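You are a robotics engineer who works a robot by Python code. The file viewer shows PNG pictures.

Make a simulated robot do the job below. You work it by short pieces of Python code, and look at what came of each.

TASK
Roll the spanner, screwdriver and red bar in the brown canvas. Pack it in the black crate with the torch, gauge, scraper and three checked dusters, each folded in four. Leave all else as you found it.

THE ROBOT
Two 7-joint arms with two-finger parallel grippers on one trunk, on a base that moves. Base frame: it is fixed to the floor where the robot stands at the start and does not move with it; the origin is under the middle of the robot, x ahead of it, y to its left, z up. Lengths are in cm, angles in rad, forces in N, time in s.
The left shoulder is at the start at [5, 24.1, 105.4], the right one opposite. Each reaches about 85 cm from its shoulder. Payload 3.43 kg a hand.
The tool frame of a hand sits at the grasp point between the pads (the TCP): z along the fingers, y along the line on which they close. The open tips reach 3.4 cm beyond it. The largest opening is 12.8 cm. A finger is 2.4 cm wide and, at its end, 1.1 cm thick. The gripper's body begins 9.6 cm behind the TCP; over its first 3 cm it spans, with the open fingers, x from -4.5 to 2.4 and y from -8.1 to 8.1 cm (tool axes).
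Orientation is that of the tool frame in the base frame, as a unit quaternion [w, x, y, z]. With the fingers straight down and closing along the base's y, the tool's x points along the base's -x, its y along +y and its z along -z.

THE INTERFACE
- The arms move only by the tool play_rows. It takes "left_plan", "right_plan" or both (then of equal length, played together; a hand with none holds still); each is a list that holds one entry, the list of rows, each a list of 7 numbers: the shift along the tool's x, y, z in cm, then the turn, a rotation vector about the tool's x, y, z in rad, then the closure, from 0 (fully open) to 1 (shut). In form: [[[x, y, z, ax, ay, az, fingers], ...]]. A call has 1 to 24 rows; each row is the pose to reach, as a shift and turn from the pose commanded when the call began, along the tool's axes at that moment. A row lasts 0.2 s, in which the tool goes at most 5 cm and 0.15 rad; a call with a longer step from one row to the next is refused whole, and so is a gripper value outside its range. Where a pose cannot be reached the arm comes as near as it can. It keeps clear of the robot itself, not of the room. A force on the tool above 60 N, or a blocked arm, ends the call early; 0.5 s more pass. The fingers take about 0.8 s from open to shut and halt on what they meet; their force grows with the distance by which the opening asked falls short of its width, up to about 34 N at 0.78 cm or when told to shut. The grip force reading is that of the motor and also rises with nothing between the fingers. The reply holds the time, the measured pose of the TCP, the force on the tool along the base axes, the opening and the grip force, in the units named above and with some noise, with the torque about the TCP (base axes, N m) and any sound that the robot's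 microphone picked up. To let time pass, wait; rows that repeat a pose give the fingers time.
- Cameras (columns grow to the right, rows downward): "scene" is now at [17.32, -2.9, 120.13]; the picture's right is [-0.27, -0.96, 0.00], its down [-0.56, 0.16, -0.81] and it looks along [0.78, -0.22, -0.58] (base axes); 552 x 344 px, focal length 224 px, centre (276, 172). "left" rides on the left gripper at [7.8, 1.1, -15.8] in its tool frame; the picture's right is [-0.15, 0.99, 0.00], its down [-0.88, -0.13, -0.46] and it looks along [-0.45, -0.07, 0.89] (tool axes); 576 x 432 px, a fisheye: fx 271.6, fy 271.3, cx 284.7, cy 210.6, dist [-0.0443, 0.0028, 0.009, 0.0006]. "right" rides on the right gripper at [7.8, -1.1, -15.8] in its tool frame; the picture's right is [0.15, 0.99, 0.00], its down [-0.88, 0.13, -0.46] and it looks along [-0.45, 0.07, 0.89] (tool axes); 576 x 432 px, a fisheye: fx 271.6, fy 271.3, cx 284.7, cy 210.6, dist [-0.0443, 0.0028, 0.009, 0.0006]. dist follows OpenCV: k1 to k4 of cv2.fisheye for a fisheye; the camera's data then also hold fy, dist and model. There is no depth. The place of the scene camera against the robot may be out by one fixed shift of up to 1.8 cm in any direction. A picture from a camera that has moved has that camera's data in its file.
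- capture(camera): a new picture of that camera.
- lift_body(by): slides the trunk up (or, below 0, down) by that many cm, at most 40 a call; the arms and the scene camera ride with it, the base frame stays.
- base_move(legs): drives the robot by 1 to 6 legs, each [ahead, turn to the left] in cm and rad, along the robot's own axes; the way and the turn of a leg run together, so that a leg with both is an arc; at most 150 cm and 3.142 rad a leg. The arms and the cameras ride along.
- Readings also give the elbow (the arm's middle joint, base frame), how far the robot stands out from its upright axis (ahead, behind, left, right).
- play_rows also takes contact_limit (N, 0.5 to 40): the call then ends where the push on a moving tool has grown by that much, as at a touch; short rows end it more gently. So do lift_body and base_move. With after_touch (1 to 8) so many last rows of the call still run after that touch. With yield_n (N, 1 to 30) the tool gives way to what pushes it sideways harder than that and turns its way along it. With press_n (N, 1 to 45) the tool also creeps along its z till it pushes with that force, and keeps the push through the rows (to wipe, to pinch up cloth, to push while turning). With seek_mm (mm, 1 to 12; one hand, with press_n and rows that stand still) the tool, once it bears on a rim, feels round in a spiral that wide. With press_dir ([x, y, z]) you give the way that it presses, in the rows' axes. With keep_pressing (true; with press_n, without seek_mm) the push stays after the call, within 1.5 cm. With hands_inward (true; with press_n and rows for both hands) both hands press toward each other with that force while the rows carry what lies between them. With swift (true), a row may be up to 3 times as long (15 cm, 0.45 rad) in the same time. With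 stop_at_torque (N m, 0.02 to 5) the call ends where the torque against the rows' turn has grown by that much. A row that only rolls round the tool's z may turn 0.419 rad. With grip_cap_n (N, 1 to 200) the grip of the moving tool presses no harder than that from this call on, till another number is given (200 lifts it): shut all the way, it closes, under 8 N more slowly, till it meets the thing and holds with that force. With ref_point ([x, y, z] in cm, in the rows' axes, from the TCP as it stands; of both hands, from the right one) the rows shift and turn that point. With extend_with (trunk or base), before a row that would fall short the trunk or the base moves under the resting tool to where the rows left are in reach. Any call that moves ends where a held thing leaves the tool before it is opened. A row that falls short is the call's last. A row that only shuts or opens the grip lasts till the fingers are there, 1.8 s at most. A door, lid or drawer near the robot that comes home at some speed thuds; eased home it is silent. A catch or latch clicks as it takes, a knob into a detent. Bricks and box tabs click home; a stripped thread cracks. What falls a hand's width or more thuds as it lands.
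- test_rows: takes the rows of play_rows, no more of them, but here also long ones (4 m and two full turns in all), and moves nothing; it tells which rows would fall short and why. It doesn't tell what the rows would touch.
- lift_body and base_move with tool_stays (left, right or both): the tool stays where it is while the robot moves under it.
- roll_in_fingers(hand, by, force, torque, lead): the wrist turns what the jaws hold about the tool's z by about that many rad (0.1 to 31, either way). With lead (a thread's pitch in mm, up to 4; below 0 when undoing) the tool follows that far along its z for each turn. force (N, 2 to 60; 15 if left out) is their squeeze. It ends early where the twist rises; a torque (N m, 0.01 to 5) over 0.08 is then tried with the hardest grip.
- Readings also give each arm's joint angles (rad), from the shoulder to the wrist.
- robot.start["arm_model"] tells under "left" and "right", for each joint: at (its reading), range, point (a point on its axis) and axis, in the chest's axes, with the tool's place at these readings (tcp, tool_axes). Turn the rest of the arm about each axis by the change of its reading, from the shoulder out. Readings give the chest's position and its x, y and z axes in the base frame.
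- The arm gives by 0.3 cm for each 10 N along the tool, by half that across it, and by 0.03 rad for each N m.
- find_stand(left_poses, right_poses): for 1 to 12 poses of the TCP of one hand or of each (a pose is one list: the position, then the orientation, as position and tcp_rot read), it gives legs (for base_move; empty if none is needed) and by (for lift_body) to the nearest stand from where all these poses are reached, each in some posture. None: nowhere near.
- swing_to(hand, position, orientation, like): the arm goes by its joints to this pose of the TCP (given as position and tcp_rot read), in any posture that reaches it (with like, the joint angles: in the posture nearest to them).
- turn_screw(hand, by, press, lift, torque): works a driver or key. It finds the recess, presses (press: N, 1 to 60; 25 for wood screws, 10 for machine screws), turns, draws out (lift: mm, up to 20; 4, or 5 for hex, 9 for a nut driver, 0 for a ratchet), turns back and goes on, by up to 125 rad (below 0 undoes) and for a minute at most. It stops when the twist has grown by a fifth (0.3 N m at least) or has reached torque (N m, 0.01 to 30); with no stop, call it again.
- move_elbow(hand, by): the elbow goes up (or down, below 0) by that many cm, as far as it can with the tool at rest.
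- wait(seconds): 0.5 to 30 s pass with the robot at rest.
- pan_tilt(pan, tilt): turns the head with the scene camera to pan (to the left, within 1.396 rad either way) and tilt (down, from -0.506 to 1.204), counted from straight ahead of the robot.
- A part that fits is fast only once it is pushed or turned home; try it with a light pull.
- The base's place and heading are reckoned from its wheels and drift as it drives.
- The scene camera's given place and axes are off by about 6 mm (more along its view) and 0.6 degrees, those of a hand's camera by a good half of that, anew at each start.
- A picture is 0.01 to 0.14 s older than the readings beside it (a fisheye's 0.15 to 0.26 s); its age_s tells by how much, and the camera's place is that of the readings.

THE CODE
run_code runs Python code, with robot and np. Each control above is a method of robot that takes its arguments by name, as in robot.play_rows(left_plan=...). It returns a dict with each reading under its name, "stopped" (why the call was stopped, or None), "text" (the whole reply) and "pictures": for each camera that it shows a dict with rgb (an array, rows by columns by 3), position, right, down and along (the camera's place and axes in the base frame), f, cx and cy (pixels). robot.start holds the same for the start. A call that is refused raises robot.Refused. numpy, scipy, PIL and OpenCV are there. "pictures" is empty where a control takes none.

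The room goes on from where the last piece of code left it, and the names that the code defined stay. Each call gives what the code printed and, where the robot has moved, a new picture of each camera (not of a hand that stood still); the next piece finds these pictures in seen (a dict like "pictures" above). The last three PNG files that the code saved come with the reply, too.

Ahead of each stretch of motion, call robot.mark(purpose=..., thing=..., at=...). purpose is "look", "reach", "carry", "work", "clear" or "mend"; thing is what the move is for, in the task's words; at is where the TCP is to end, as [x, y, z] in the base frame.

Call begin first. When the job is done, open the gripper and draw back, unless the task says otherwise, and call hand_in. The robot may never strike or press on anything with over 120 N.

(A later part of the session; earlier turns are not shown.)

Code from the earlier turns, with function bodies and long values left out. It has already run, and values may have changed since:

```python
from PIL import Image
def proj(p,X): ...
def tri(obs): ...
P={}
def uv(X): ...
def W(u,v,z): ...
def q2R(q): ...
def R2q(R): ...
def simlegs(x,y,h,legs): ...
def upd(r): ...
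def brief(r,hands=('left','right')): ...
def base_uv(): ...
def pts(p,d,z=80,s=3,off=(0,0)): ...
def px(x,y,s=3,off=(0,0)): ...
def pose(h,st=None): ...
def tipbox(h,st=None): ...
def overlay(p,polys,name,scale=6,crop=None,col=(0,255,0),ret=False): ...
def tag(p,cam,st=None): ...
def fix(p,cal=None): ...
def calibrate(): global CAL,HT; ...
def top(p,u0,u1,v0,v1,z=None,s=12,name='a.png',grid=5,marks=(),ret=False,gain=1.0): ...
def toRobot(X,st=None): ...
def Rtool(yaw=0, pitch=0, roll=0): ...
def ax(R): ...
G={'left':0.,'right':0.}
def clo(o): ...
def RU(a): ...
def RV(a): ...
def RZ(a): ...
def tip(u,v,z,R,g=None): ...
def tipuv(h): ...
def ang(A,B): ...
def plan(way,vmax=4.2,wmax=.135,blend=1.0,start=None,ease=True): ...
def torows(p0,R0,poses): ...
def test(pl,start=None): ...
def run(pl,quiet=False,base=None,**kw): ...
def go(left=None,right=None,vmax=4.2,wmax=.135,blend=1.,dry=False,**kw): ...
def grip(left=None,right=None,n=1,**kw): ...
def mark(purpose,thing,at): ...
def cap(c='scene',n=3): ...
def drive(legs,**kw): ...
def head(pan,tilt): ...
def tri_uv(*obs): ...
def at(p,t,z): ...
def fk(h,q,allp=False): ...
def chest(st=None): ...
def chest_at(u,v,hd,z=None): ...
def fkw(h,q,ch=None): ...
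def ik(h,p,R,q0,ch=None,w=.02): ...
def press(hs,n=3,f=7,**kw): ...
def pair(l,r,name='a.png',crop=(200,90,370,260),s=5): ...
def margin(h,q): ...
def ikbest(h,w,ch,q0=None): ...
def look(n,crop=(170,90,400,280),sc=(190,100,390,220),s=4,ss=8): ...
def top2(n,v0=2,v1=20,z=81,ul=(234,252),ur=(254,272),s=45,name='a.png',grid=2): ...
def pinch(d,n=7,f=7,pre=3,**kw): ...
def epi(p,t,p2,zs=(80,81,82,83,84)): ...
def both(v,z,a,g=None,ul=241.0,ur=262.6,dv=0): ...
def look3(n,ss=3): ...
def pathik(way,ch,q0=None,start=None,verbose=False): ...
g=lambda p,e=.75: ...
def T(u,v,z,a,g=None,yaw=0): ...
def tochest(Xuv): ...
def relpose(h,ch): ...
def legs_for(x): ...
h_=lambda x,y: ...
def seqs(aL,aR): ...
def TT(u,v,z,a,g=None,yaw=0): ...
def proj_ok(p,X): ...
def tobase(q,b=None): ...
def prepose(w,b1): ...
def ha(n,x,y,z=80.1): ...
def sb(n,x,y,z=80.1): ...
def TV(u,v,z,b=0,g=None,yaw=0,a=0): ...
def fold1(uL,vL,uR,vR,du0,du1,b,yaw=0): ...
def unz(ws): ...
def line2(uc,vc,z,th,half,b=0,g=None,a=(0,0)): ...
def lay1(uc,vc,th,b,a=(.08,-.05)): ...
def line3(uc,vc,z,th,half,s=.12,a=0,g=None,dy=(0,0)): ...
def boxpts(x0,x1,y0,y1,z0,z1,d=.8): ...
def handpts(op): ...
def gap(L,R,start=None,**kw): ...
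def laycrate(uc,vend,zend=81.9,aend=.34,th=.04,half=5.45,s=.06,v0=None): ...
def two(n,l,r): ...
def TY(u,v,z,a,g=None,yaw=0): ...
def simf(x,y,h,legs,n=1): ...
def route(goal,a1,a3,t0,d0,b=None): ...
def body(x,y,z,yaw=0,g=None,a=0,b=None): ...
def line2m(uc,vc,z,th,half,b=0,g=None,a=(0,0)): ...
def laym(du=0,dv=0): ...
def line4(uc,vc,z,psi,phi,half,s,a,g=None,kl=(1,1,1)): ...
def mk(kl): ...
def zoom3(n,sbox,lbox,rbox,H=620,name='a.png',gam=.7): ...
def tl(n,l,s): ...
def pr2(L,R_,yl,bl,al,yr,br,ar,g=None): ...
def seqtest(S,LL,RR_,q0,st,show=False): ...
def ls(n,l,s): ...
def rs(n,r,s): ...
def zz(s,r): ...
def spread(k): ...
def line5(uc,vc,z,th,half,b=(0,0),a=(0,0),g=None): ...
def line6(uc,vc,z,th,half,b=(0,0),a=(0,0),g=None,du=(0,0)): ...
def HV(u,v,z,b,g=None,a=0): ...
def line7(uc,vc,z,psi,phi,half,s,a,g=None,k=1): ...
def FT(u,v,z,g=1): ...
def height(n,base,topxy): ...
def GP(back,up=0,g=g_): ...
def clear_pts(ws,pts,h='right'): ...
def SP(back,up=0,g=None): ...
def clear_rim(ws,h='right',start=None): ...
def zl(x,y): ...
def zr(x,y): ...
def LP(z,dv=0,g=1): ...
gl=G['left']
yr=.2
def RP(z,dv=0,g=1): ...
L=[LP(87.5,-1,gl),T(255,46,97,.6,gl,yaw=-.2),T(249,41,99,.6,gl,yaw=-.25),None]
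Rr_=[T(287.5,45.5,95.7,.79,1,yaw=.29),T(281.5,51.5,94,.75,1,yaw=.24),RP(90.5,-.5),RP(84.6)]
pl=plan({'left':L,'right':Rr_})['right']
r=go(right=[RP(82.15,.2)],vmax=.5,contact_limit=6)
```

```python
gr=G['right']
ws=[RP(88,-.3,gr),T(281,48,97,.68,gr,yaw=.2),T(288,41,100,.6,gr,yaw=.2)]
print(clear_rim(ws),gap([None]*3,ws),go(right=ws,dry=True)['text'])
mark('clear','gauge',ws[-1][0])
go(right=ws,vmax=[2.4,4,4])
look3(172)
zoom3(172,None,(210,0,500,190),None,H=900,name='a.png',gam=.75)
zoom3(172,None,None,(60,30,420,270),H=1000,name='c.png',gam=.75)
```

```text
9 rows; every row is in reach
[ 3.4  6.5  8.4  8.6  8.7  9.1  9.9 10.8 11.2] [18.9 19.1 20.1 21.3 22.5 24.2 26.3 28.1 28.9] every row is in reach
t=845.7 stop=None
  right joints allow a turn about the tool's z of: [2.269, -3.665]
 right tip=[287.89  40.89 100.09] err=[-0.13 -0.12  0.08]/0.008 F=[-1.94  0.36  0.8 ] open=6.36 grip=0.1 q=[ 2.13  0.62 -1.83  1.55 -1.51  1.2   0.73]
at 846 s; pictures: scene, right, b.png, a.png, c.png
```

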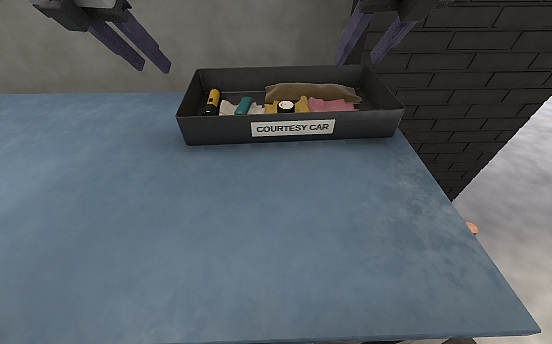

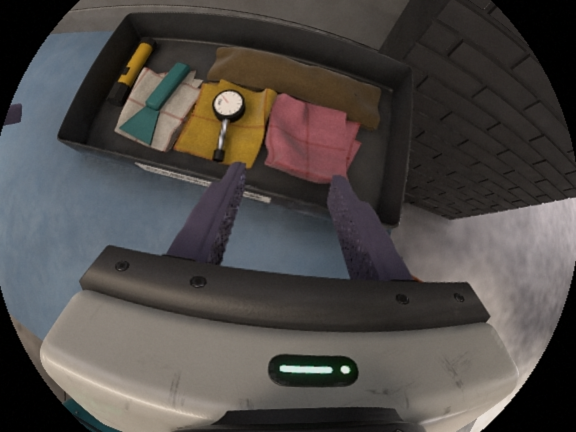

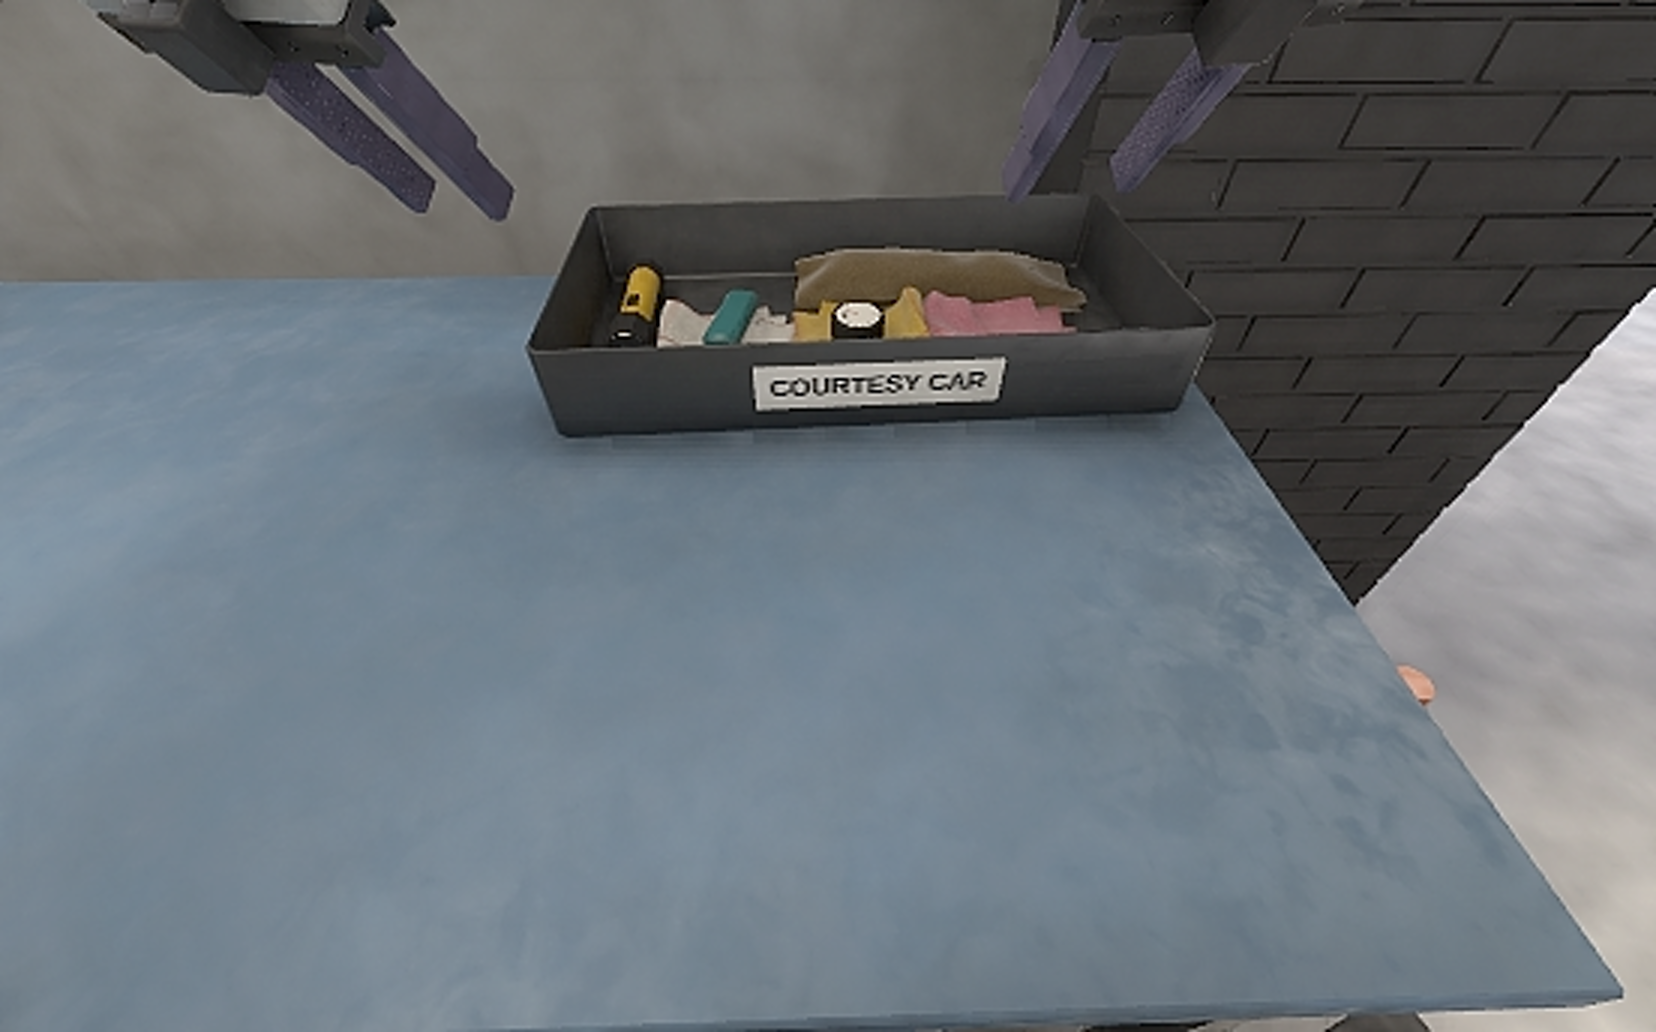

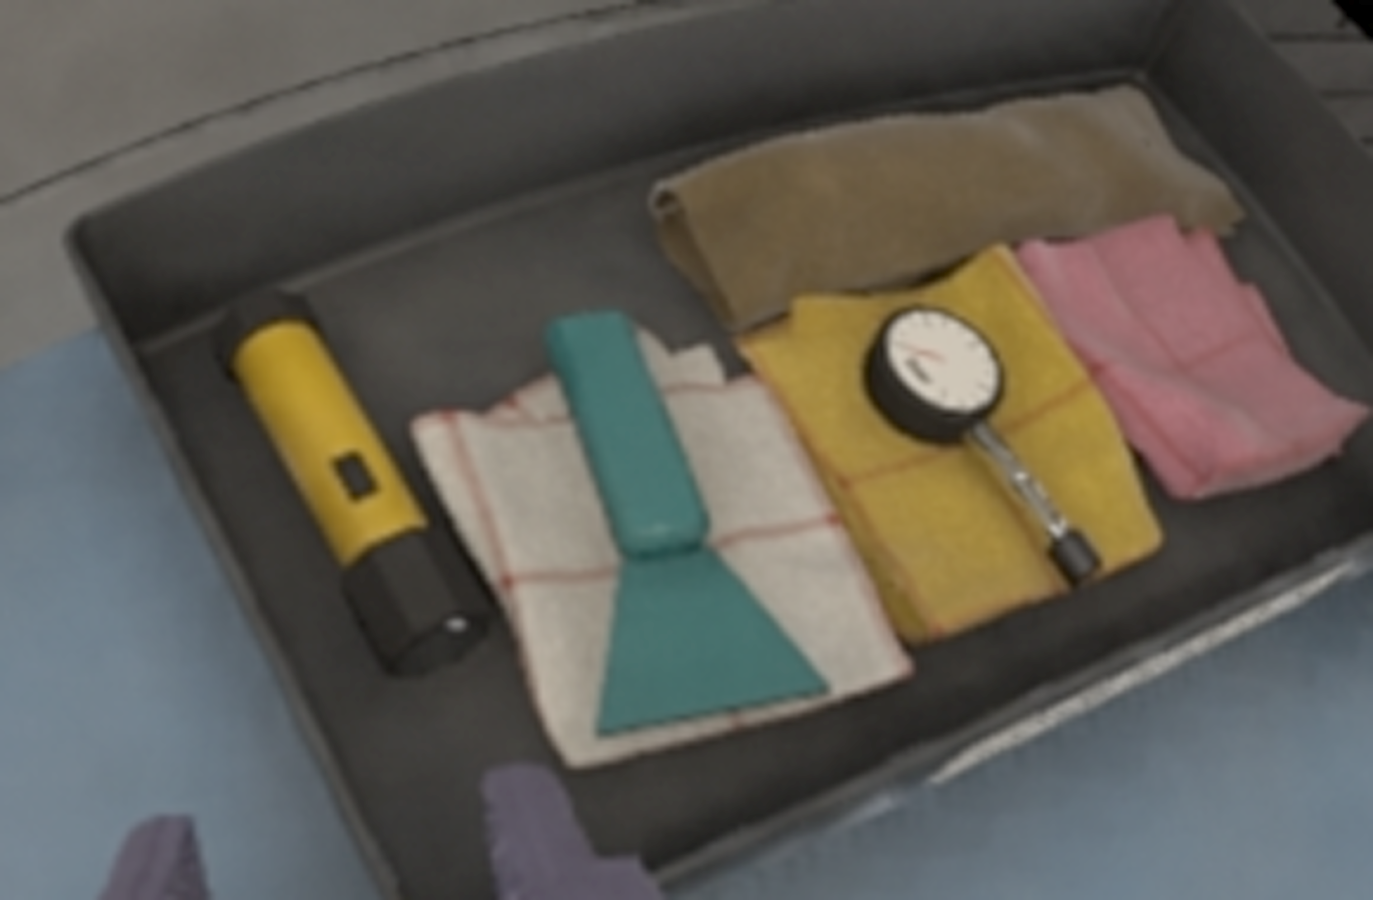

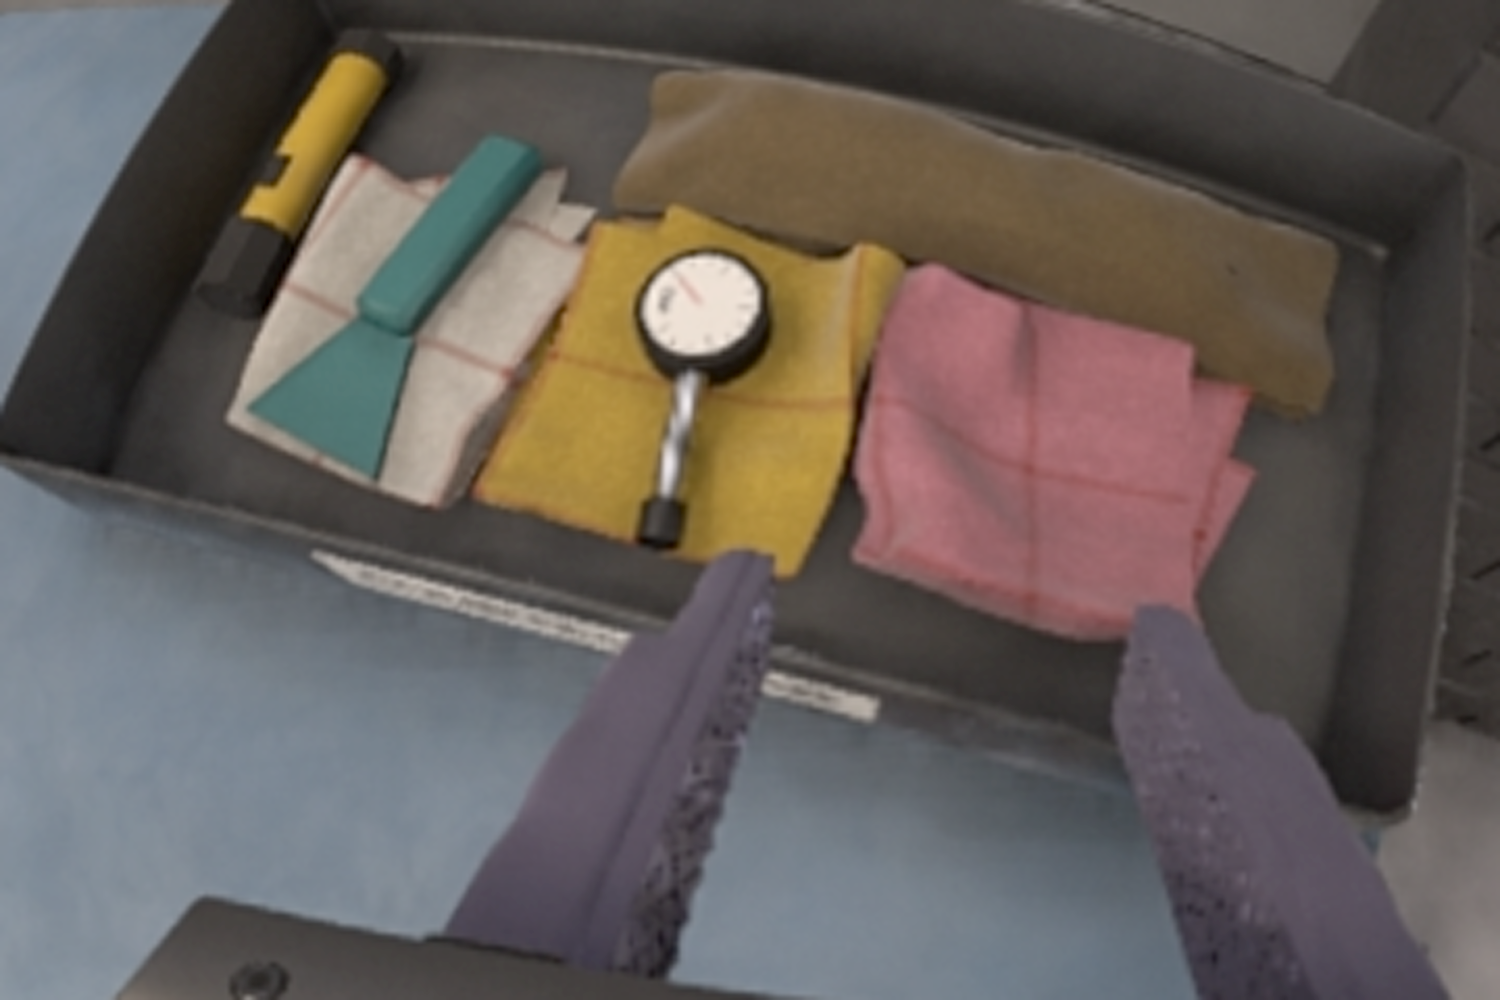

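```python
L=[T(247,27,102,.6,0,yaw=-.2)];Rr_=[T(292,27,102,.6,0,yaw=.2)]
mark('clear','black crate',Rr_[0][0])
go(L,Rr_,vmax=3.5)
look3(173)
Image.fromarray(np.vstack([top(P[k],246,306,38,72,z=81.2,s=22,ret=True,gain=1.3) for k in('r172','r173')])).save('c.png')
```

```text
t=847.4 stop=None
  left joints allow a turn about the tool's z of: [3.665, -2.094]
  right joints allow a turn about the tool's z of: [2.094, -3.84]
 left tip=[247.06  26.99 101.98] err=[ 0.06 -0.   -0.02]/0.002 F=[-0.49 -1.88  0.4 ] open=12.80 grip=0.0 q=[ 2.37  1.12 -1.8   2.09 -1.46  1.41  0.81]
 right tip=[292.13  27.03 101.93] err=[ 0.16  0.04 -0.07]/0.009 F=[-2.32  0.54  2.3 ] open=12.80 grip=0.1 q=[ 2.33  0.98 -1.78  2.06 -1.45  1.35  0.87]
at 847 s; pictures: scene, right, left, b.png, a.png, c.png
```

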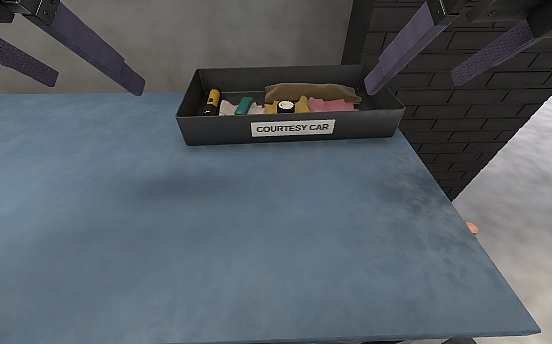

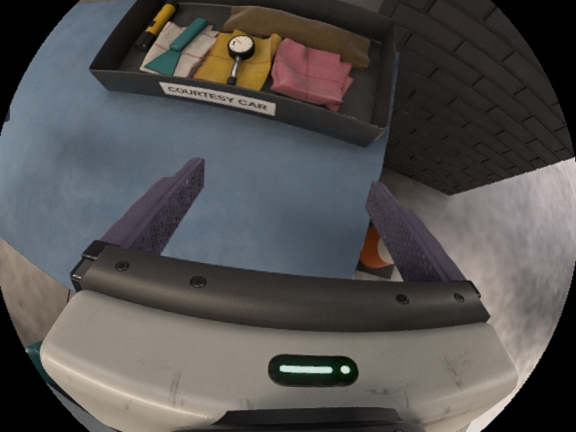

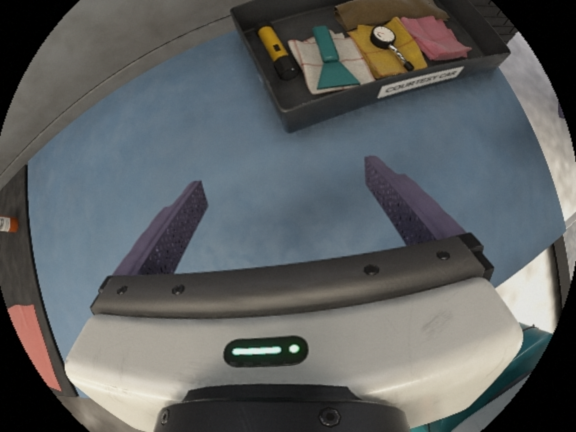

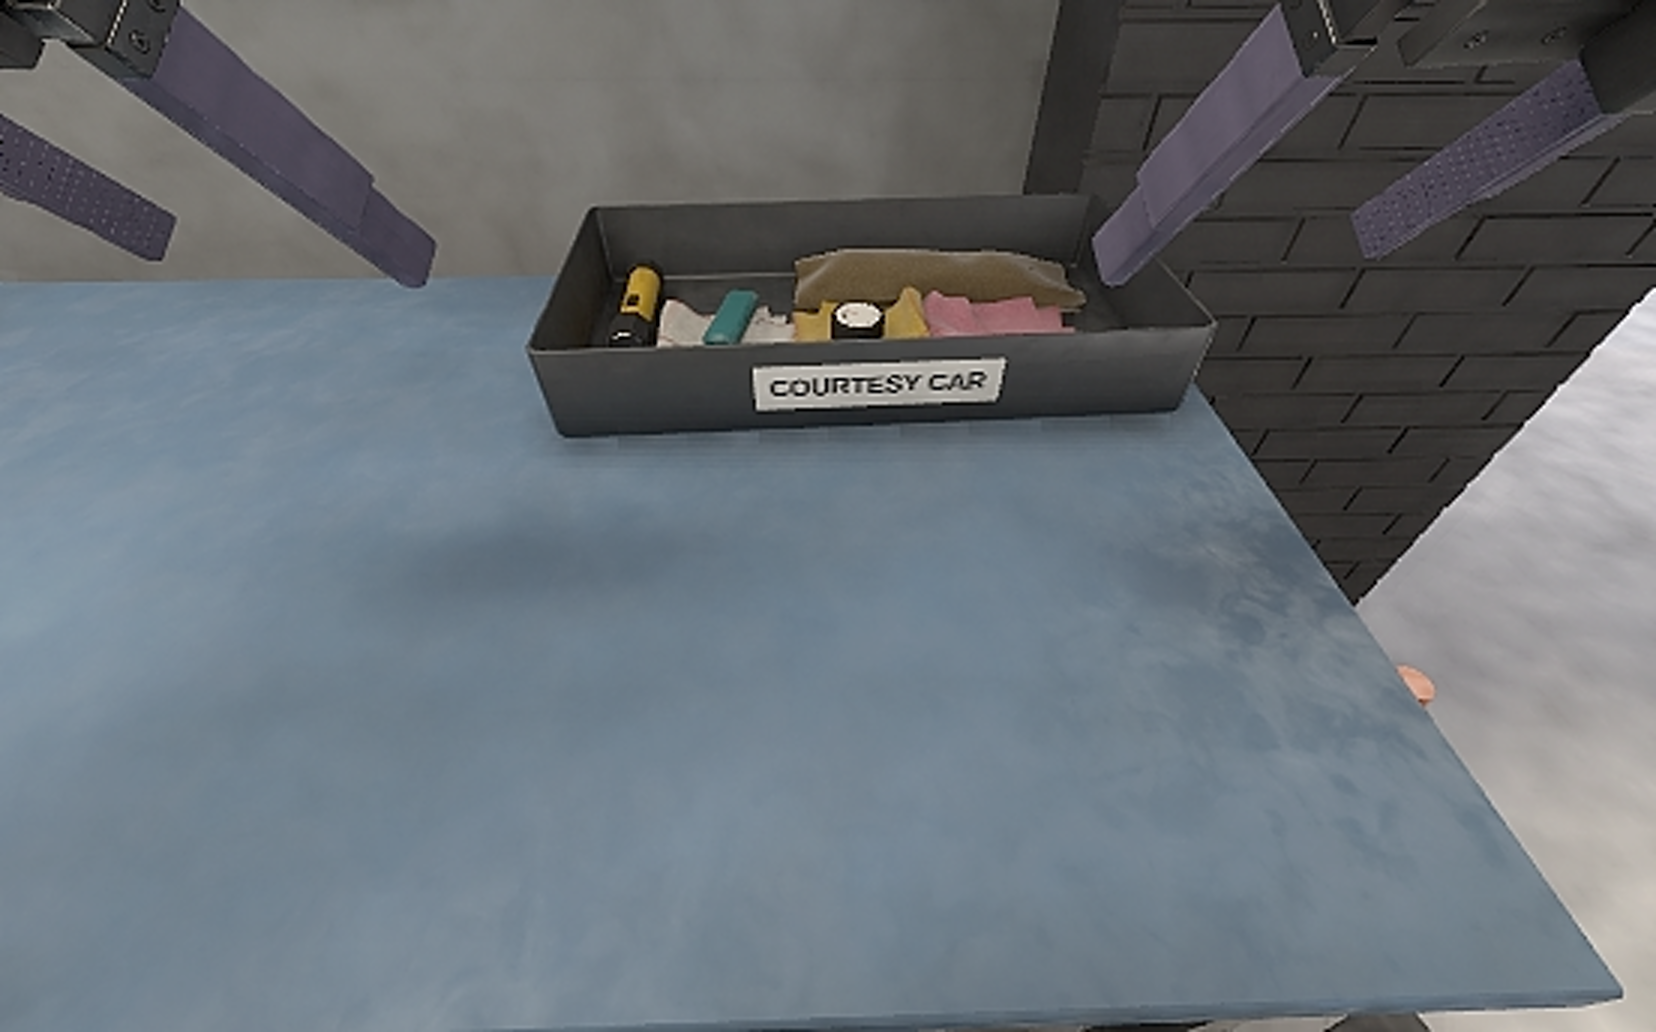

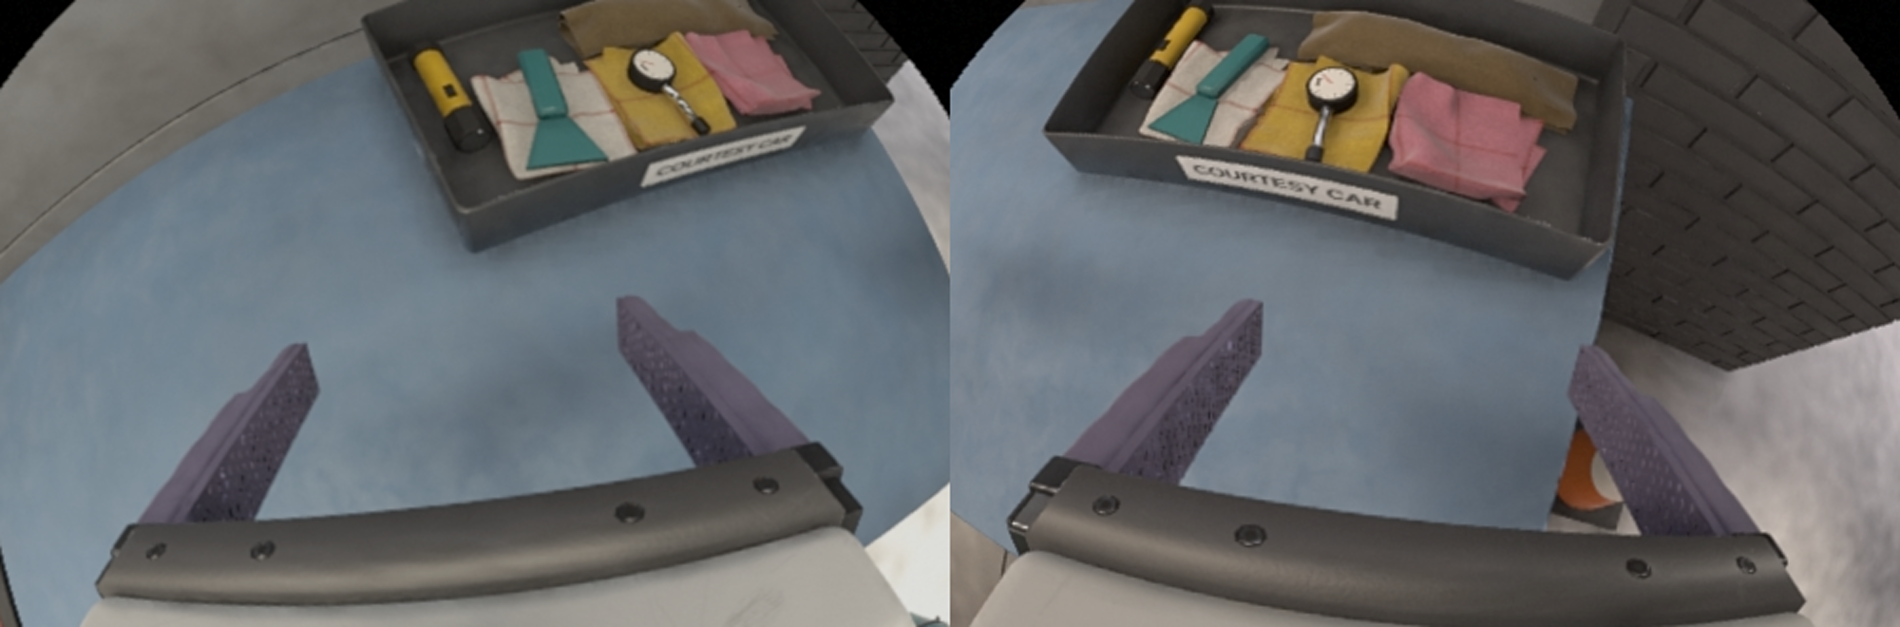

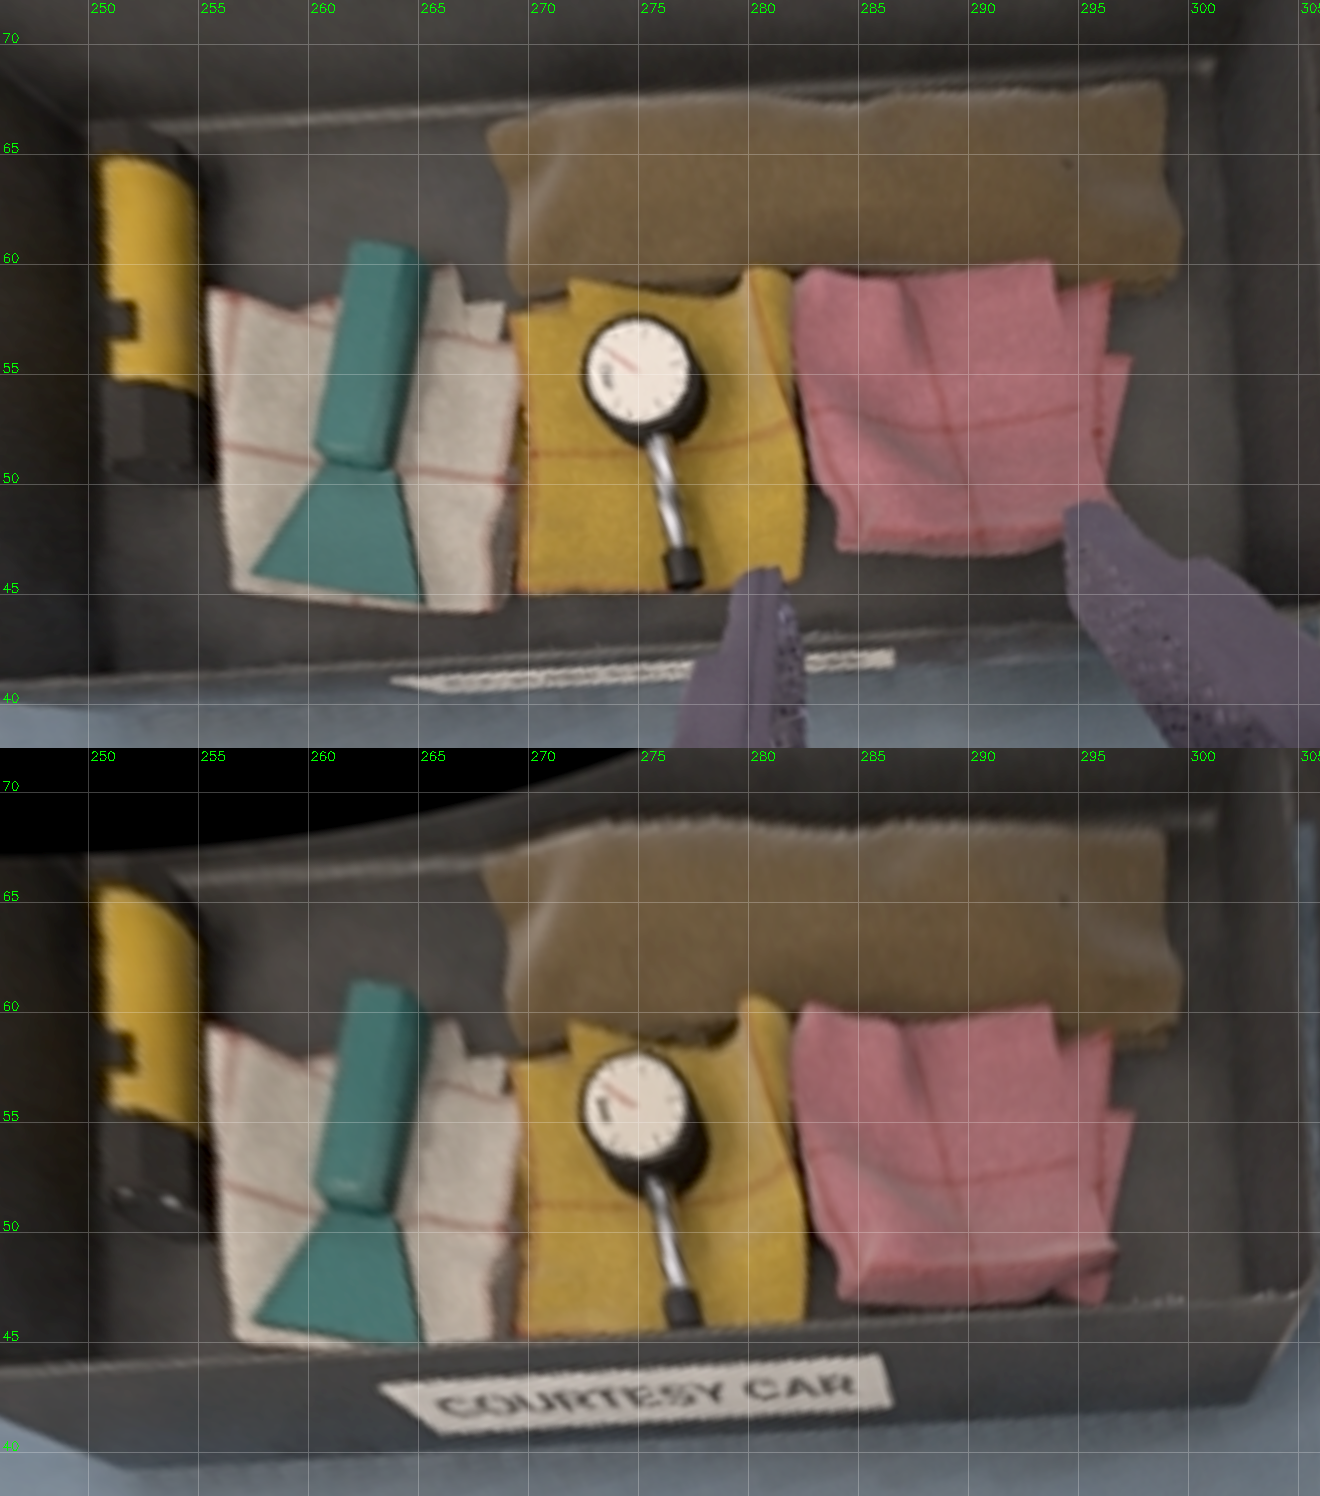

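Request:
hand_in()

```text
Handed in.
```

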